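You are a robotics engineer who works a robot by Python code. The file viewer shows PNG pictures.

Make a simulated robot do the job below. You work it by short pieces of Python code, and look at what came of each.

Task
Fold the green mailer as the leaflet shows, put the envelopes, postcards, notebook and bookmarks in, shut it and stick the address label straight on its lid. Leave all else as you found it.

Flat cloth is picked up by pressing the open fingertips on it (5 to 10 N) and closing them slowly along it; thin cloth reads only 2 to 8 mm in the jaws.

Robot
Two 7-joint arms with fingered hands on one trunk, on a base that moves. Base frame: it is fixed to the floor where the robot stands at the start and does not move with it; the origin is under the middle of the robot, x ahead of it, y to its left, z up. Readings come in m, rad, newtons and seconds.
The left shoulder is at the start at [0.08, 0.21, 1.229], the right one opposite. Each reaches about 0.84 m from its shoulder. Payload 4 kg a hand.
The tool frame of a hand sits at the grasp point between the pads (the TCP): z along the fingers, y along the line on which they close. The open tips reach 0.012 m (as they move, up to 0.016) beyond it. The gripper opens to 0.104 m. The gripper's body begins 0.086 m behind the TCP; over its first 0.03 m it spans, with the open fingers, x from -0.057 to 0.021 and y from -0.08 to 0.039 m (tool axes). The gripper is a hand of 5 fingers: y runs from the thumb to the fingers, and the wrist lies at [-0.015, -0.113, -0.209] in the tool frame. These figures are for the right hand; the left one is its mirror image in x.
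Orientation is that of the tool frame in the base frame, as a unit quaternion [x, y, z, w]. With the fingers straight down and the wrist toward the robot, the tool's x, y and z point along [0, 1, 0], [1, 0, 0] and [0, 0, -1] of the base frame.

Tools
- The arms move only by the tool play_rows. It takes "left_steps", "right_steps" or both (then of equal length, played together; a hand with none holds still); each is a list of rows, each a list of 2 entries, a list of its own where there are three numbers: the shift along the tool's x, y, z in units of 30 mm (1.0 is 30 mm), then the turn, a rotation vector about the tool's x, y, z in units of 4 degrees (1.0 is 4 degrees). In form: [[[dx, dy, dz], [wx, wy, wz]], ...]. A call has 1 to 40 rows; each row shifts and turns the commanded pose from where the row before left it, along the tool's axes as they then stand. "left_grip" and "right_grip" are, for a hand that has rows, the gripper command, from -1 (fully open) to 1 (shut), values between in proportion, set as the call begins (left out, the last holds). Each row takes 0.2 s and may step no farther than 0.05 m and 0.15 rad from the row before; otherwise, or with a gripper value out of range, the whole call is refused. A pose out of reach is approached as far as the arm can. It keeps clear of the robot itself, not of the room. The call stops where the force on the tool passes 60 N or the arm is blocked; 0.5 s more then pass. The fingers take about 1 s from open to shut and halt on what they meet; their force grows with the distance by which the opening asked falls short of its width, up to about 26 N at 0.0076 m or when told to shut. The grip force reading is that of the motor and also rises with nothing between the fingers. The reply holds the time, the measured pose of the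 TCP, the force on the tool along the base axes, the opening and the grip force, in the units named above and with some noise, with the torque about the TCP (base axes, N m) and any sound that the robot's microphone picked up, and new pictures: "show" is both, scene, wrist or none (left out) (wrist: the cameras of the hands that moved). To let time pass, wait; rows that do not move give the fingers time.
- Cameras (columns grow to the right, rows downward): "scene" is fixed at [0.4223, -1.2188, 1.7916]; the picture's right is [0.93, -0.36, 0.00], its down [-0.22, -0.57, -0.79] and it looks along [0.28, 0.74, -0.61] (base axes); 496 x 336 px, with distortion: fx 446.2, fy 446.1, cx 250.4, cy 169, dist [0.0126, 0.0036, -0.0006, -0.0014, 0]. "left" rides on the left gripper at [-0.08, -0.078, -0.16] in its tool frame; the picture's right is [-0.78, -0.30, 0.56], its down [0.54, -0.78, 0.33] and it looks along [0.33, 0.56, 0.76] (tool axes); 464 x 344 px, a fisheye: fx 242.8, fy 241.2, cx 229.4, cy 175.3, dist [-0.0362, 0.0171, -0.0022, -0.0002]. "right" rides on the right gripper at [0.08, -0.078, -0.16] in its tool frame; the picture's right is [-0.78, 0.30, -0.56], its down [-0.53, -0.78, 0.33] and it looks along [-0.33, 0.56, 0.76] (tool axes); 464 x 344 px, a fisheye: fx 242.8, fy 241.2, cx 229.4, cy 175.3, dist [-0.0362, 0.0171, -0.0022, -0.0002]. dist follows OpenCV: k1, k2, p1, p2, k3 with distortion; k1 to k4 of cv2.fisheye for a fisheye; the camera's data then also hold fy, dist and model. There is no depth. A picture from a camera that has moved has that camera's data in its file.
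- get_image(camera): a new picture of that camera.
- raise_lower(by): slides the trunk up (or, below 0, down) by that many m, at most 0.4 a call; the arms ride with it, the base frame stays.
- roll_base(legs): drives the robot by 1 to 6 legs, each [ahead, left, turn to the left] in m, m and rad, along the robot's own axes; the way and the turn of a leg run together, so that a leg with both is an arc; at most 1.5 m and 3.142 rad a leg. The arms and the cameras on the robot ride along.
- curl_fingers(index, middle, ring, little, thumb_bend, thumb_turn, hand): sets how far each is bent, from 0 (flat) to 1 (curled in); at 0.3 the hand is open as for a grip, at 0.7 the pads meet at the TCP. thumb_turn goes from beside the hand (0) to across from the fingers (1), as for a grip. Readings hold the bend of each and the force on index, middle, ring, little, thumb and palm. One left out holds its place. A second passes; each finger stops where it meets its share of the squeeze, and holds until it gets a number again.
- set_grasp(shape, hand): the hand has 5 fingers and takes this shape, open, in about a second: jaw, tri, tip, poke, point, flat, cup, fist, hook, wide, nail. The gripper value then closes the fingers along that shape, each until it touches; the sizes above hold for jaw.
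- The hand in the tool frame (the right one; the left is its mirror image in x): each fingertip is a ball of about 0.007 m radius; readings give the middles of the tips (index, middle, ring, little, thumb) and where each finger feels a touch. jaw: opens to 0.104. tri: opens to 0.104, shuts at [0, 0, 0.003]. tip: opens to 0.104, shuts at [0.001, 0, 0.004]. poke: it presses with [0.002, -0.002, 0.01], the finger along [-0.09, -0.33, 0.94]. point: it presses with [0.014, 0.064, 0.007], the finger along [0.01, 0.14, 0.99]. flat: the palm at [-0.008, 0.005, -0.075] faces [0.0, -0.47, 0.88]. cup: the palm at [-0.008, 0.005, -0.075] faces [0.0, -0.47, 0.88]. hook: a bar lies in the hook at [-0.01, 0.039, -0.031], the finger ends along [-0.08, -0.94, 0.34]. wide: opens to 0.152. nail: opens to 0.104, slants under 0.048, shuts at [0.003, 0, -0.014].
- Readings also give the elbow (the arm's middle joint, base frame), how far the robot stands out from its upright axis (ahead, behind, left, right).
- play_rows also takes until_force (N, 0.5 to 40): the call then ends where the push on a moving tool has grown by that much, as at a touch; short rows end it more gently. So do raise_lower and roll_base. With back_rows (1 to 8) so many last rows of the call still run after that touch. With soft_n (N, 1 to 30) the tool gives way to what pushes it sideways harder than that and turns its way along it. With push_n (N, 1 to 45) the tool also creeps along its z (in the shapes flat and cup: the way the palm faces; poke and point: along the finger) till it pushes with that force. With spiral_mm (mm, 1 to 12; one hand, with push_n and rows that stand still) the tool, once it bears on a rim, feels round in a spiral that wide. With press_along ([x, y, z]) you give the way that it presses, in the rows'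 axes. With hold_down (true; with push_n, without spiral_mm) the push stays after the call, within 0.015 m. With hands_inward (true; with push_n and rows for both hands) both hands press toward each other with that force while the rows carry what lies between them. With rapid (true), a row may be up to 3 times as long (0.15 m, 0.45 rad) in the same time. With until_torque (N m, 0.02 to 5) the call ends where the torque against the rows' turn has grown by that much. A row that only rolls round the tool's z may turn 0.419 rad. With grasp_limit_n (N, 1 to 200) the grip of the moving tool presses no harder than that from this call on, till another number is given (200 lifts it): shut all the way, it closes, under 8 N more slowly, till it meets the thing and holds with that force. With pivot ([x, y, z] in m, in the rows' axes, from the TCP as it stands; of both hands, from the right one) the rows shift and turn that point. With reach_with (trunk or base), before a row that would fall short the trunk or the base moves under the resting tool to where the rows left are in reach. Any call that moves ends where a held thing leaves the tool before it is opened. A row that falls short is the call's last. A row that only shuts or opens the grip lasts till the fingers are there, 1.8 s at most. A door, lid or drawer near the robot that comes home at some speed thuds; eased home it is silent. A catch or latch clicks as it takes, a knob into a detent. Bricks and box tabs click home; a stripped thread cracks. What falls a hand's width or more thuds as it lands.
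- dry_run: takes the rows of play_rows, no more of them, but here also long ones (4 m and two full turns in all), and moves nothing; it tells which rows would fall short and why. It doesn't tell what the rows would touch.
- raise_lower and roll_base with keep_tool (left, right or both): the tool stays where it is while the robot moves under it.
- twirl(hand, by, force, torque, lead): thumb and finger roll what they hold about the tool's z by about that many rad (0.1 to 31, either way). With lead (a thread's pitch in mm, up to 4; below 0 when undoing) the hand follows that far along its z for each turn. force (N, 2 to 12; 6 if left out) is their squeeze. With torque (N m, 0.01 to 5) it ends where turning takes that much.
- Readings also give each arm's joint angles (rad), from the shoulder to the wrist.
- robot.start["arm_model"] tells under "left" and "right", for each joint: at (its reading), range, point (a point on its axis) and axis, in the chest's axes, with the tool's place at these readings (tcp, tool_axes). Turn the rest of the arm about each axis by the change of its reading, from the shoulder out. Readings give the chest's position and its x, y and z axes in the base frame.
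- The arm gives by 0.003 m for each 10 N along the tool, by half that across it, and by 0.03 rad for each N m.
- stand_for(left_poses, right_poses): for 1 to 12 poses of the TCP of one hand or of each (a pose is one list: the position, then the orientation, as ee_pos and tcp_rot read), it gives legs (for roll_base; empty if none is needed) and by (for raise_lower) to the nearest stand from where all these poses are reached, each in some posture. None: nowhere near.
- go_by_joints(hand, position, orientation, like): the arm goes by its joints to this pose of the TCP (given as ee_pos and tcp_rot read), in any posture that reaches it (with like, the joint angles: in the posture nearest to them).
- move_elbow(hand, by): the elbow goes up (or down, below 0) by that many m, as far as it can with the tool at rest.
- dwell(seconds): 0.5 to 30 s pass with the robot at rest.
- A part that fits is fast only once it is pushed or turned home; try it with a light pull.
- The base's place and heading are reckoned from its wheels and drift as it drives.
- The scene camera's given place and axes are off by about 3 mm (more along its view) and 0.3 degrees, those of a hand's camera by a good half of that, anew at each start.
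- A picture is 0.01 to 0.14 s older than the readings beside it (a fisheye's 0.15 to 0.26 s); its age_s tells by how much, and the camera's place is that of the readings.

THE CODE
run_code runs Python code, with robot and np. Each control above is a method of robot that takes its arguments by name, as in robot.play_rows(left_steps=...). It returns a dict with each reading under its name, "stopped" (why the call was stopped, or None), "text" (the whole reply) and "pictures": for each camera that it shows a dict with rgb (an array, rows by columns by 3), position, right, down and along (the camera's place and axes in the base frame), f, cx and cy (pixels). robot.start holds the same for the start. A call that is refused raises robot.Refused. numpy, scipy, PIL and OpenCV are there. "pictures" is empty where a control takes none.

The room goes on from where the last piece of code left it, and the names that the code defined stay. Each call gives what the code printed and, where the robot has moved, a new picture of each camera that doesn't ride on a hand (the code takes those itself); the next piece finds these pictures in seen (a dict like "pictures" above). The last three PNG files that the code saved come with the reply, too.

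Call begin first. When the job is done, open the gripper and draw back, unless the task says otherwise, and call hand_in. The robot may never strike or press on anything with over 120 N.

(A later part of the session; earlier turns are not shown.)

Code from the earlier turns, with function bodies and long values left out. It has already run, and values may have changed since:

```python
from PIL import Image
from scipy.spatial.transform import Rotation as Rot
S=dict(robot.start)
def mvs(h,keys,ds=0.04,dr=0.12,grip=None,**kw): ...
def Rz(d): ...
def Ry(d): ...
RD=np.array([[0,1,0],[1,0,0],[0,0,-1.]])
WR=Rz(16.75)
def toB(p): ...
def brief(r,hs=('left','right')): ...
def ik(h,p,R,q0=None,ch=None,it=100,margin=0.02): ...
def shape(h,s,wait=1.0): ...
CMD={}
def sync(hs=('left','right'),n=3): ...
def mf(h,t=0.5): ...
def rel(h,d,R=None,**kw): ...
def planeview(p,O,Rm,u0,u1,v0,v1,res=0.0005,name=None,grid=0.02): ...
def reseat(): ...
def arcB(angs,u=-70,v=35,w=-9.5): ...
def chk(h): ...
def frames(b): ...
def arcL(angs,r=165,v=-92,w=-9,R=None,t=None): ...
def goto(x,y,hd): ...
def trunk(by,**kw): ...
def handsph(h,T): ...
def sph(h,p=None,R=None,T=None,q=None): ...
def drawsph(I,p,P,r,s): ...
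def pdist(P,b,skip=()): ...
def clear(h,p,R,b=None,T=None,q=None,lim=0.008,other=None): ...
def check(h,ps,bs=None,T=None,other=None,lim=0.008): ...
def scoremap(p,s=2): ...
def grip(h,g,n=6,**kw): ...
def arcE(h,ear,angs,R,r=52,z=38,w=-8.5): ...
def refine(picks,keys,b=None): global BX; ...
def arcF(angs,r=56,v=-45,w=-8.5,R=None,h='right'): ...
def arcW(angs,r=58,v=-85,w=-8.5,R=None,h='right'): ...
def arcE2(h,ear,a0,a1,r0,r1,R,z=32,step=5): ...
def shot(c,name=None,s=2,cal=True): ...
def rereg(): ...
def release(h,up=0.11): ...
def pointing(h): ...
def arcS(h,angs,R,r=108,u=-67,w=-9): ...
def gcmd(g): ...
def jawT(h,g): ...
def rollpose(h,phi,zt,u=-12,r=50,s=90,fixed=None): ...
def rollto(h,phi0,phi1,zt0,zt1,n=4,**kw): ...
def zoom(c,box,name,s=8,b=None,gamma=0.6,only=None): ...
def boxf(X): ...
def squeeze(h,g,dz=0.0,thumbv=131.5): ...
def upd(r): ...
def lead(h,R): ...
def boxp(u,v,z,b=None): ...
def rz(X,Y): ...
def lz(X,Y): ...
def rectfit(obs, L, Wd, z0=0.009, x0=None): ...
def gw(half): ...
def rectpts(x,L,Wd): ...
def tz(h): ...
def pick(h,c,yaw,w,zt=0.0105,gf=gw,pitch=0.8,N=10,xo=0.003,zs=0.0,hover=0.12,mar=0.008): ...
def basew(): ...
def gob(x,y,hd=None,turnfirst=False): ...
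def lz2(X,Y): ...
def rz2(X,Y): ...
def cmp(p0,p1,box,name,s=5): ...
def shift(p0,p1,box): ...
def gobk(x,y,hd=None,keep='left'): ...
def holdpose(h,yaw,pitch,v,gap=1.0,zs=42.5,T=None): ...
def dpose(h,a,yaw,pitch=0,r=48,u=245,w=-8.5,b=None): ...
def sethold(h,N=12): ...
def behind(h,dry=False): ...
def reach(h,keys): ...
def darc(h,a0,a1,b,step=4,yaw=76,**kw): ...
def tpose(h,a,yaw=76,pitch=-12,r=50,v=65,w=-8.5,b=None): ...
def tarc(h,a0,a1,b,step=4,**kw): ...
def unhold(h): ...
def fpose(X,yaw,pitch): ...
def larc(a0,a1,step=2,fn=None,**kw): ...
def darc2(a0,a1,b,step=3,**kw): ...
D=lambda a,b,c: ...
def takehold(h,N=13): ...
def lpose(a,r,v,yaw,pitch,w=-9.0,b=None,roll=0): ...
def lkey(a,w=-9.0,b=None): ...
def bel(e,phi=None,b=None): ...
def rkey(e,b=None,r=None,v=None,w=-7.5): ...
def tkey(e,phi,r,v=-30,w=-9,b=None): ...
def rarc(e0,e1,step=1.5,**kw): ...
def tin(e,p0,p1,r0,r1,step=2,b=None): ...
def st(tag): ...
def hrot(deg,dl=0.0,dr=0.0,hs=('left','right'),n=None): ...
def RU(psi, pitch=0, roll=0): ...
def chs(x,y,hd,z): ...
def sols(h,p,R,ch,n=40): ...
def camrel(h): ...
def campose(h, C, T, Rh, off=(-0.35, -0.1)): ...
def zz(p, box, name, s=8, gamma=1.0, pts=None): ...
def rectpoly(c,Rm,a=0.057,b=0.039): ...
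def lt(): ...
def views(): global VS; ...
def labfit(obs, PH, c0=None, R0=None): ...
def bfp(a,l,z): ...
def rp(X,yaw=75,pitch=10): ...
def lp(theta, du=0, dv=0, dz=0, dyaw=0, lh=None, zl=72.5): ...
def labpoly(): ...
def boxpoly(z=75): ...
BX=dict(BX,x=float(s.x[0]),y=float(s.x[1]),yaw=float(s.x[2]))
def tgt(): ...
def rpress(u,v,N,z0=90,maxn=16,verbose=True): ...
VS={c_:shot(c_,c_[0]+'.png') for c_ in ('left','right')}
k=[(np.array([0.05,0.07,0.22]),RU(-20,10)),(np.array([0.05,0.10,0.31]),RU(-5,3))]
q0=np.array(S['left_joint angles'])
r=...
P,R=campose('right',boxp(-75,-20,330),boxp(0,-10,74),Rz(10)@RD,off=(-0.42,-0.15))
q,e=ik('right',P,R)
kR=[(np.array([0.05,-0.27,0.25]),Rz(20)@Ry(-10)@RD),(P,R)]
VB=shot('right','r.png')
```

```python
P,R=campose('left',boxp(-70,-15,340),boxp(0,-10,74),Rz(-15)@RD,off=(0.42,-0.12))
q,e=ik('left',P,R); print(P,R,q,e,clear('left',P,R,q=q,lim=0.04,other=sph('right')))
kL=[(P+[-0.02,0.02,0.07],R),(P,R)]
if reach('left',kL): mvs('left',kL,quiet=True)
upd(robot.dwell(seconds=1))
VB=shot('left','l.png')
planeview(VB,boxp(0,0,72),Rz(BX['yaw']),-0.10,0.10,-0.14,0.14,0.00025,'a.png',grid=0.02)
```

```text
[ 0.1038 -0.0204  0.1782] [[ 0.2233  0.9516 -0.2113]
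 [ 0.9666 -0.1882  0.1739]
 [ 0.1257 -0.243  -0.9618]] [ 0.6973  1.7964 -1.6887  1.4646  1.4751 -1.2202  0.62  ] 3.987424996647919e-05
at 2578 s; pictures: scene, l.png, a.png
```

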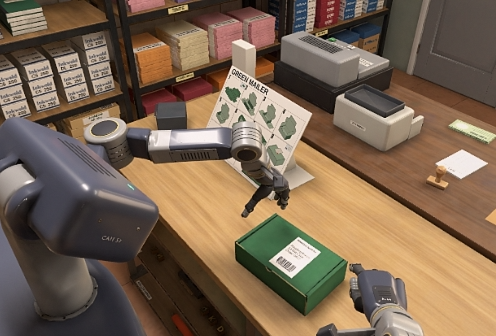

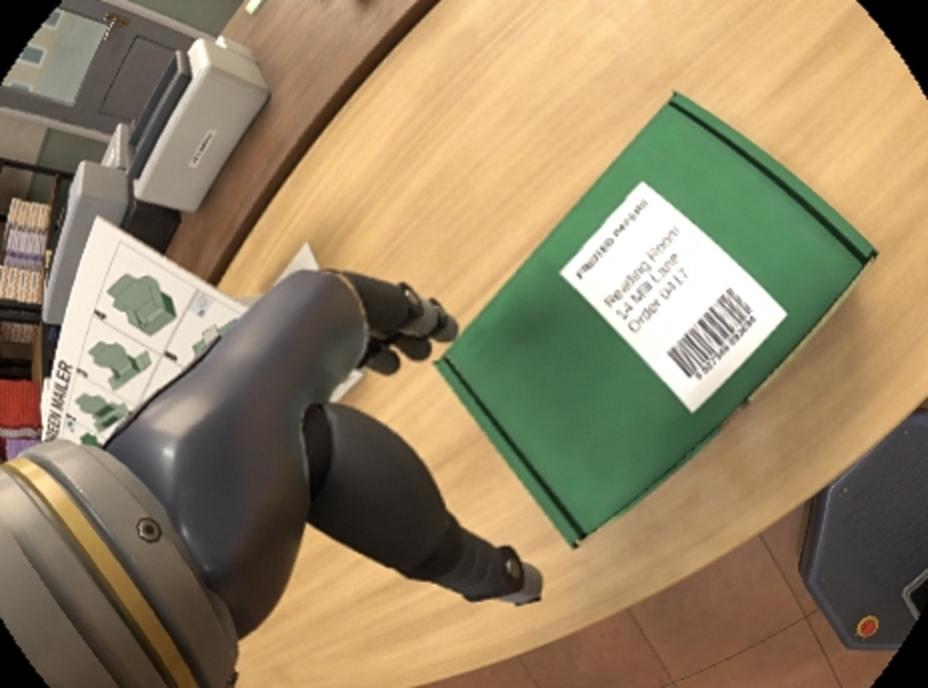

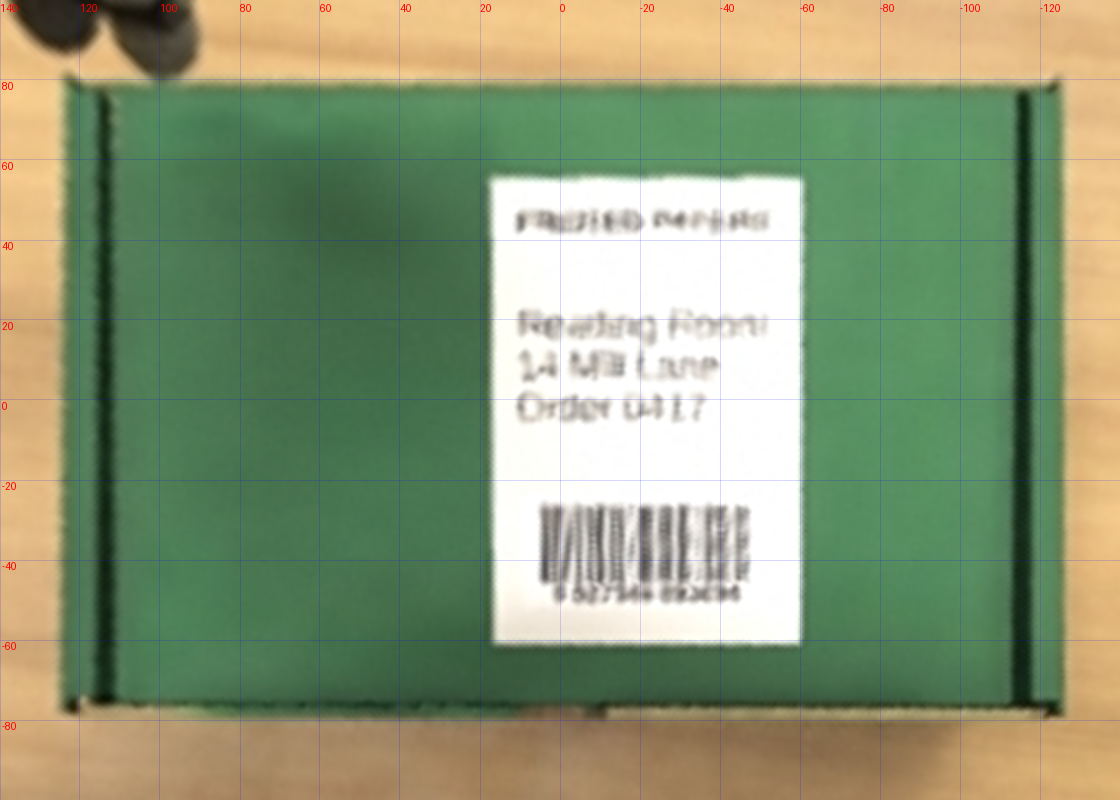

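```python
k=[(CMD['left'][0]+[-0.02,0.02,0.07],CMD['left'][1]),(np.array([-0.02,0.10,0.28]),Rz(-10)@Ry(-15)@RD)]
if reach('left',k): mvs('left',k,quiet=True,grip=-1)
k=[(np.array([-0.02,-0.40,0.28]),CMD['right'][1])]
if reach('right',k): mvs('right',k,quiet=True)
shape('right','jaw',0.5); grip('right',-1,n=3)
print(S['left_width'],S['right_width'])
gob(-0.62,-0.19)
upd(robot.dwell(seconds=15))
p=shot('scene',False); VS={c_:shot(c_,False) for c_ in ('left','right')}
a=robot.start['pictures']['scene']['rgb']
Image.fromarray(np.vstack([a,p['rgb']])).resize((992,1344),Image.BICUBIC).save('a.png')
Image.fromarray(VS['right']['rgb']).resize((928,688),Image.BICUBIC).save('r.png')
print(S['text'][-400:])
```

```text
0.0952 0.1025
t=2590.3 stop=None
  l p=[-0.1696  0.0983  0.281 ] F=[ 0.1 -0.7 -0.5] w=0.0952 ff=[0.0, 0.0, 0.1, 0.0, 0.1, 0.1]
  r p=[-0.1717 -0.403   0.281 ] F=[-0.7  0.5  0.2] w=0.1026 ff=[0.1, 0.1, 0.1, 0.1, 0.1, 0.1]
  extra {'stops so far': '1, the hardest at 62 N'}
(array([-0.6171, -0.1937]), np.float64(-3.342787593938736)) [-0.6132 -0.1909  0.3667] [0.527, 0.27, 0.57, 0.413]
t angles: [0.728, 0.782, -0.321, 2.053, -1.93, 1.737, 2.892]
right_elbow: [0.3876, -1.2072, 0.9996]
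trunk travel left (down, up): [-0.602, 0.238]
robot x, y, heading: [0.0899, -0.9233, 0.234]
stands out: [0.527, 0.27, 0.57, 0.413]
chest position: [0.0928, -0.9195, 1.2272]
chest axes: [[0.9731, 0.2302, -0.0018], [-0.2302, 0.9731, -0.0005], [0.0016, 0.0009, 1.0]]
stops so far: 1, the hardest at 62 N
at 2610 s; pictures: scene, a.png, r.png
```

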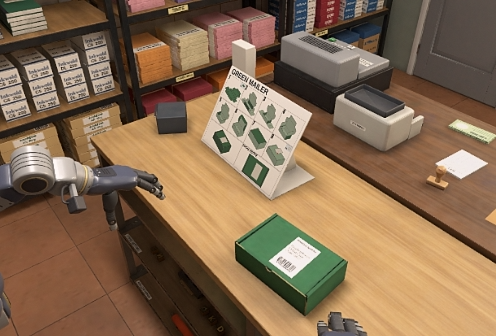

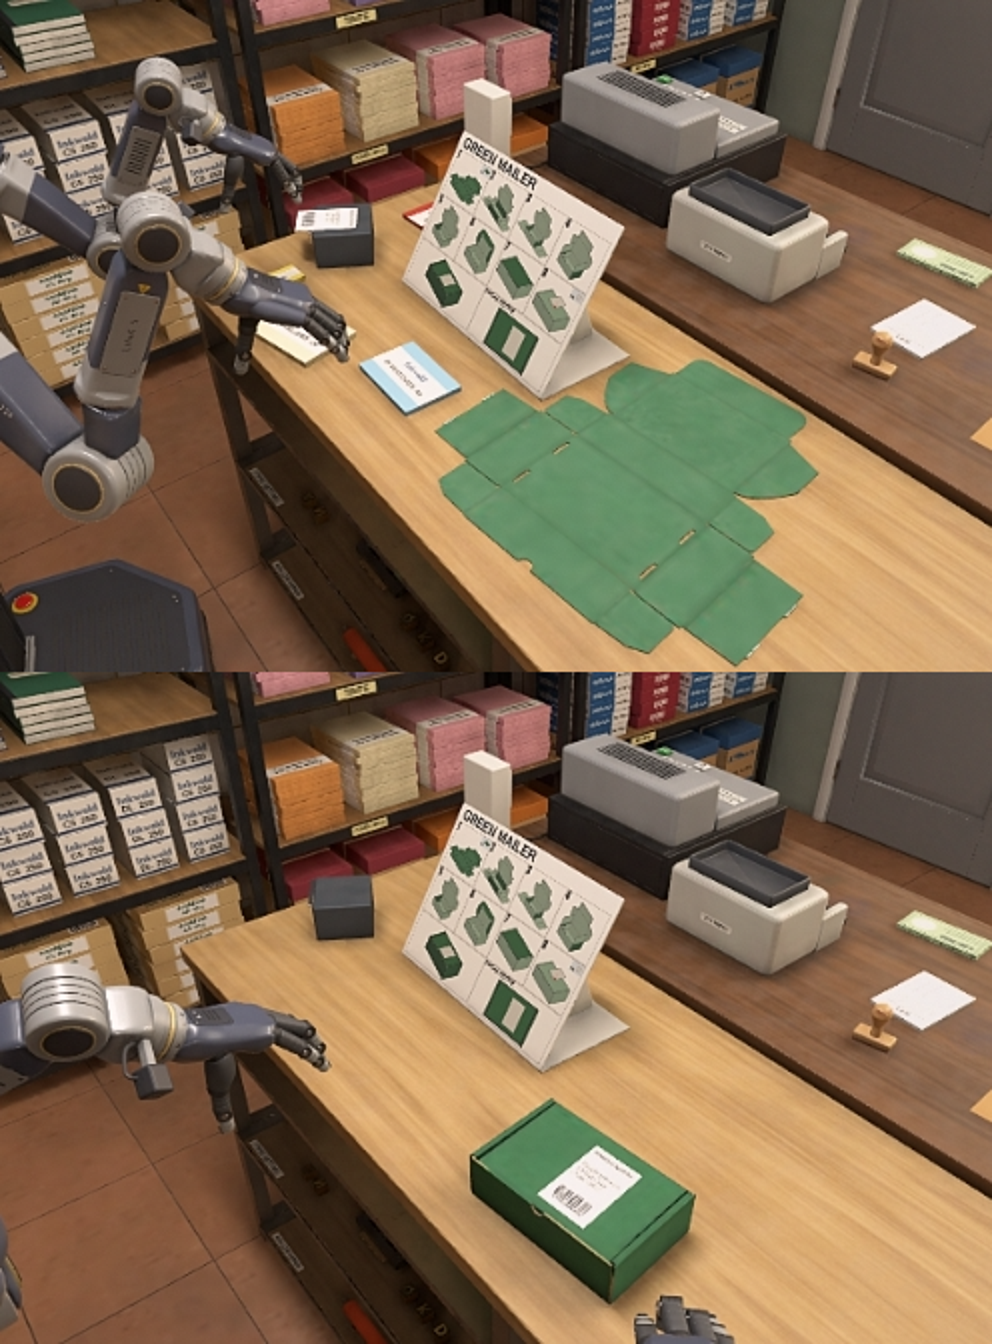

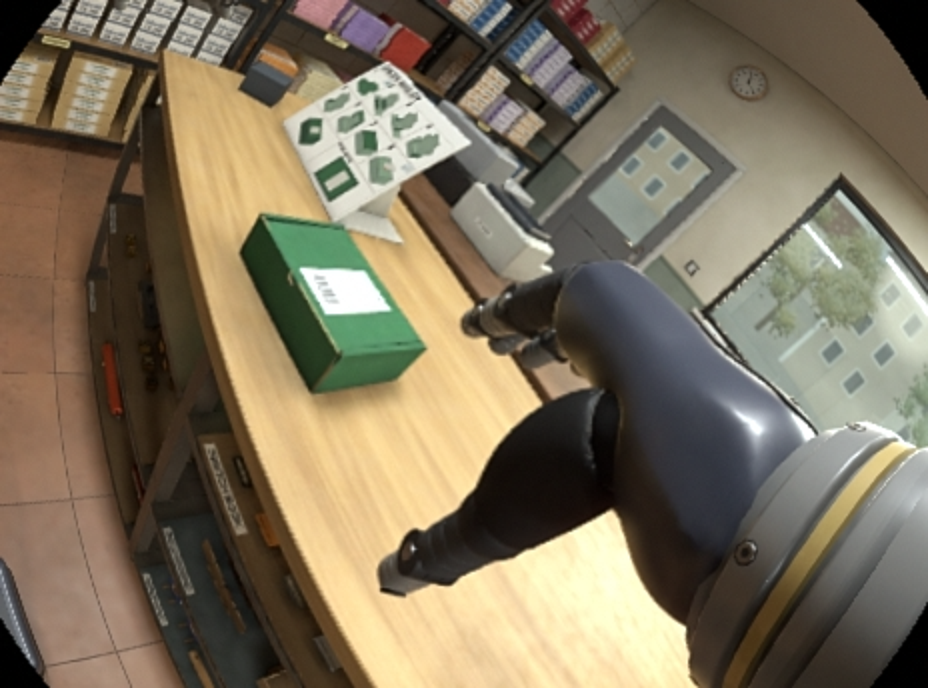

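Request:
hand_in()

```text
Handed in.
```

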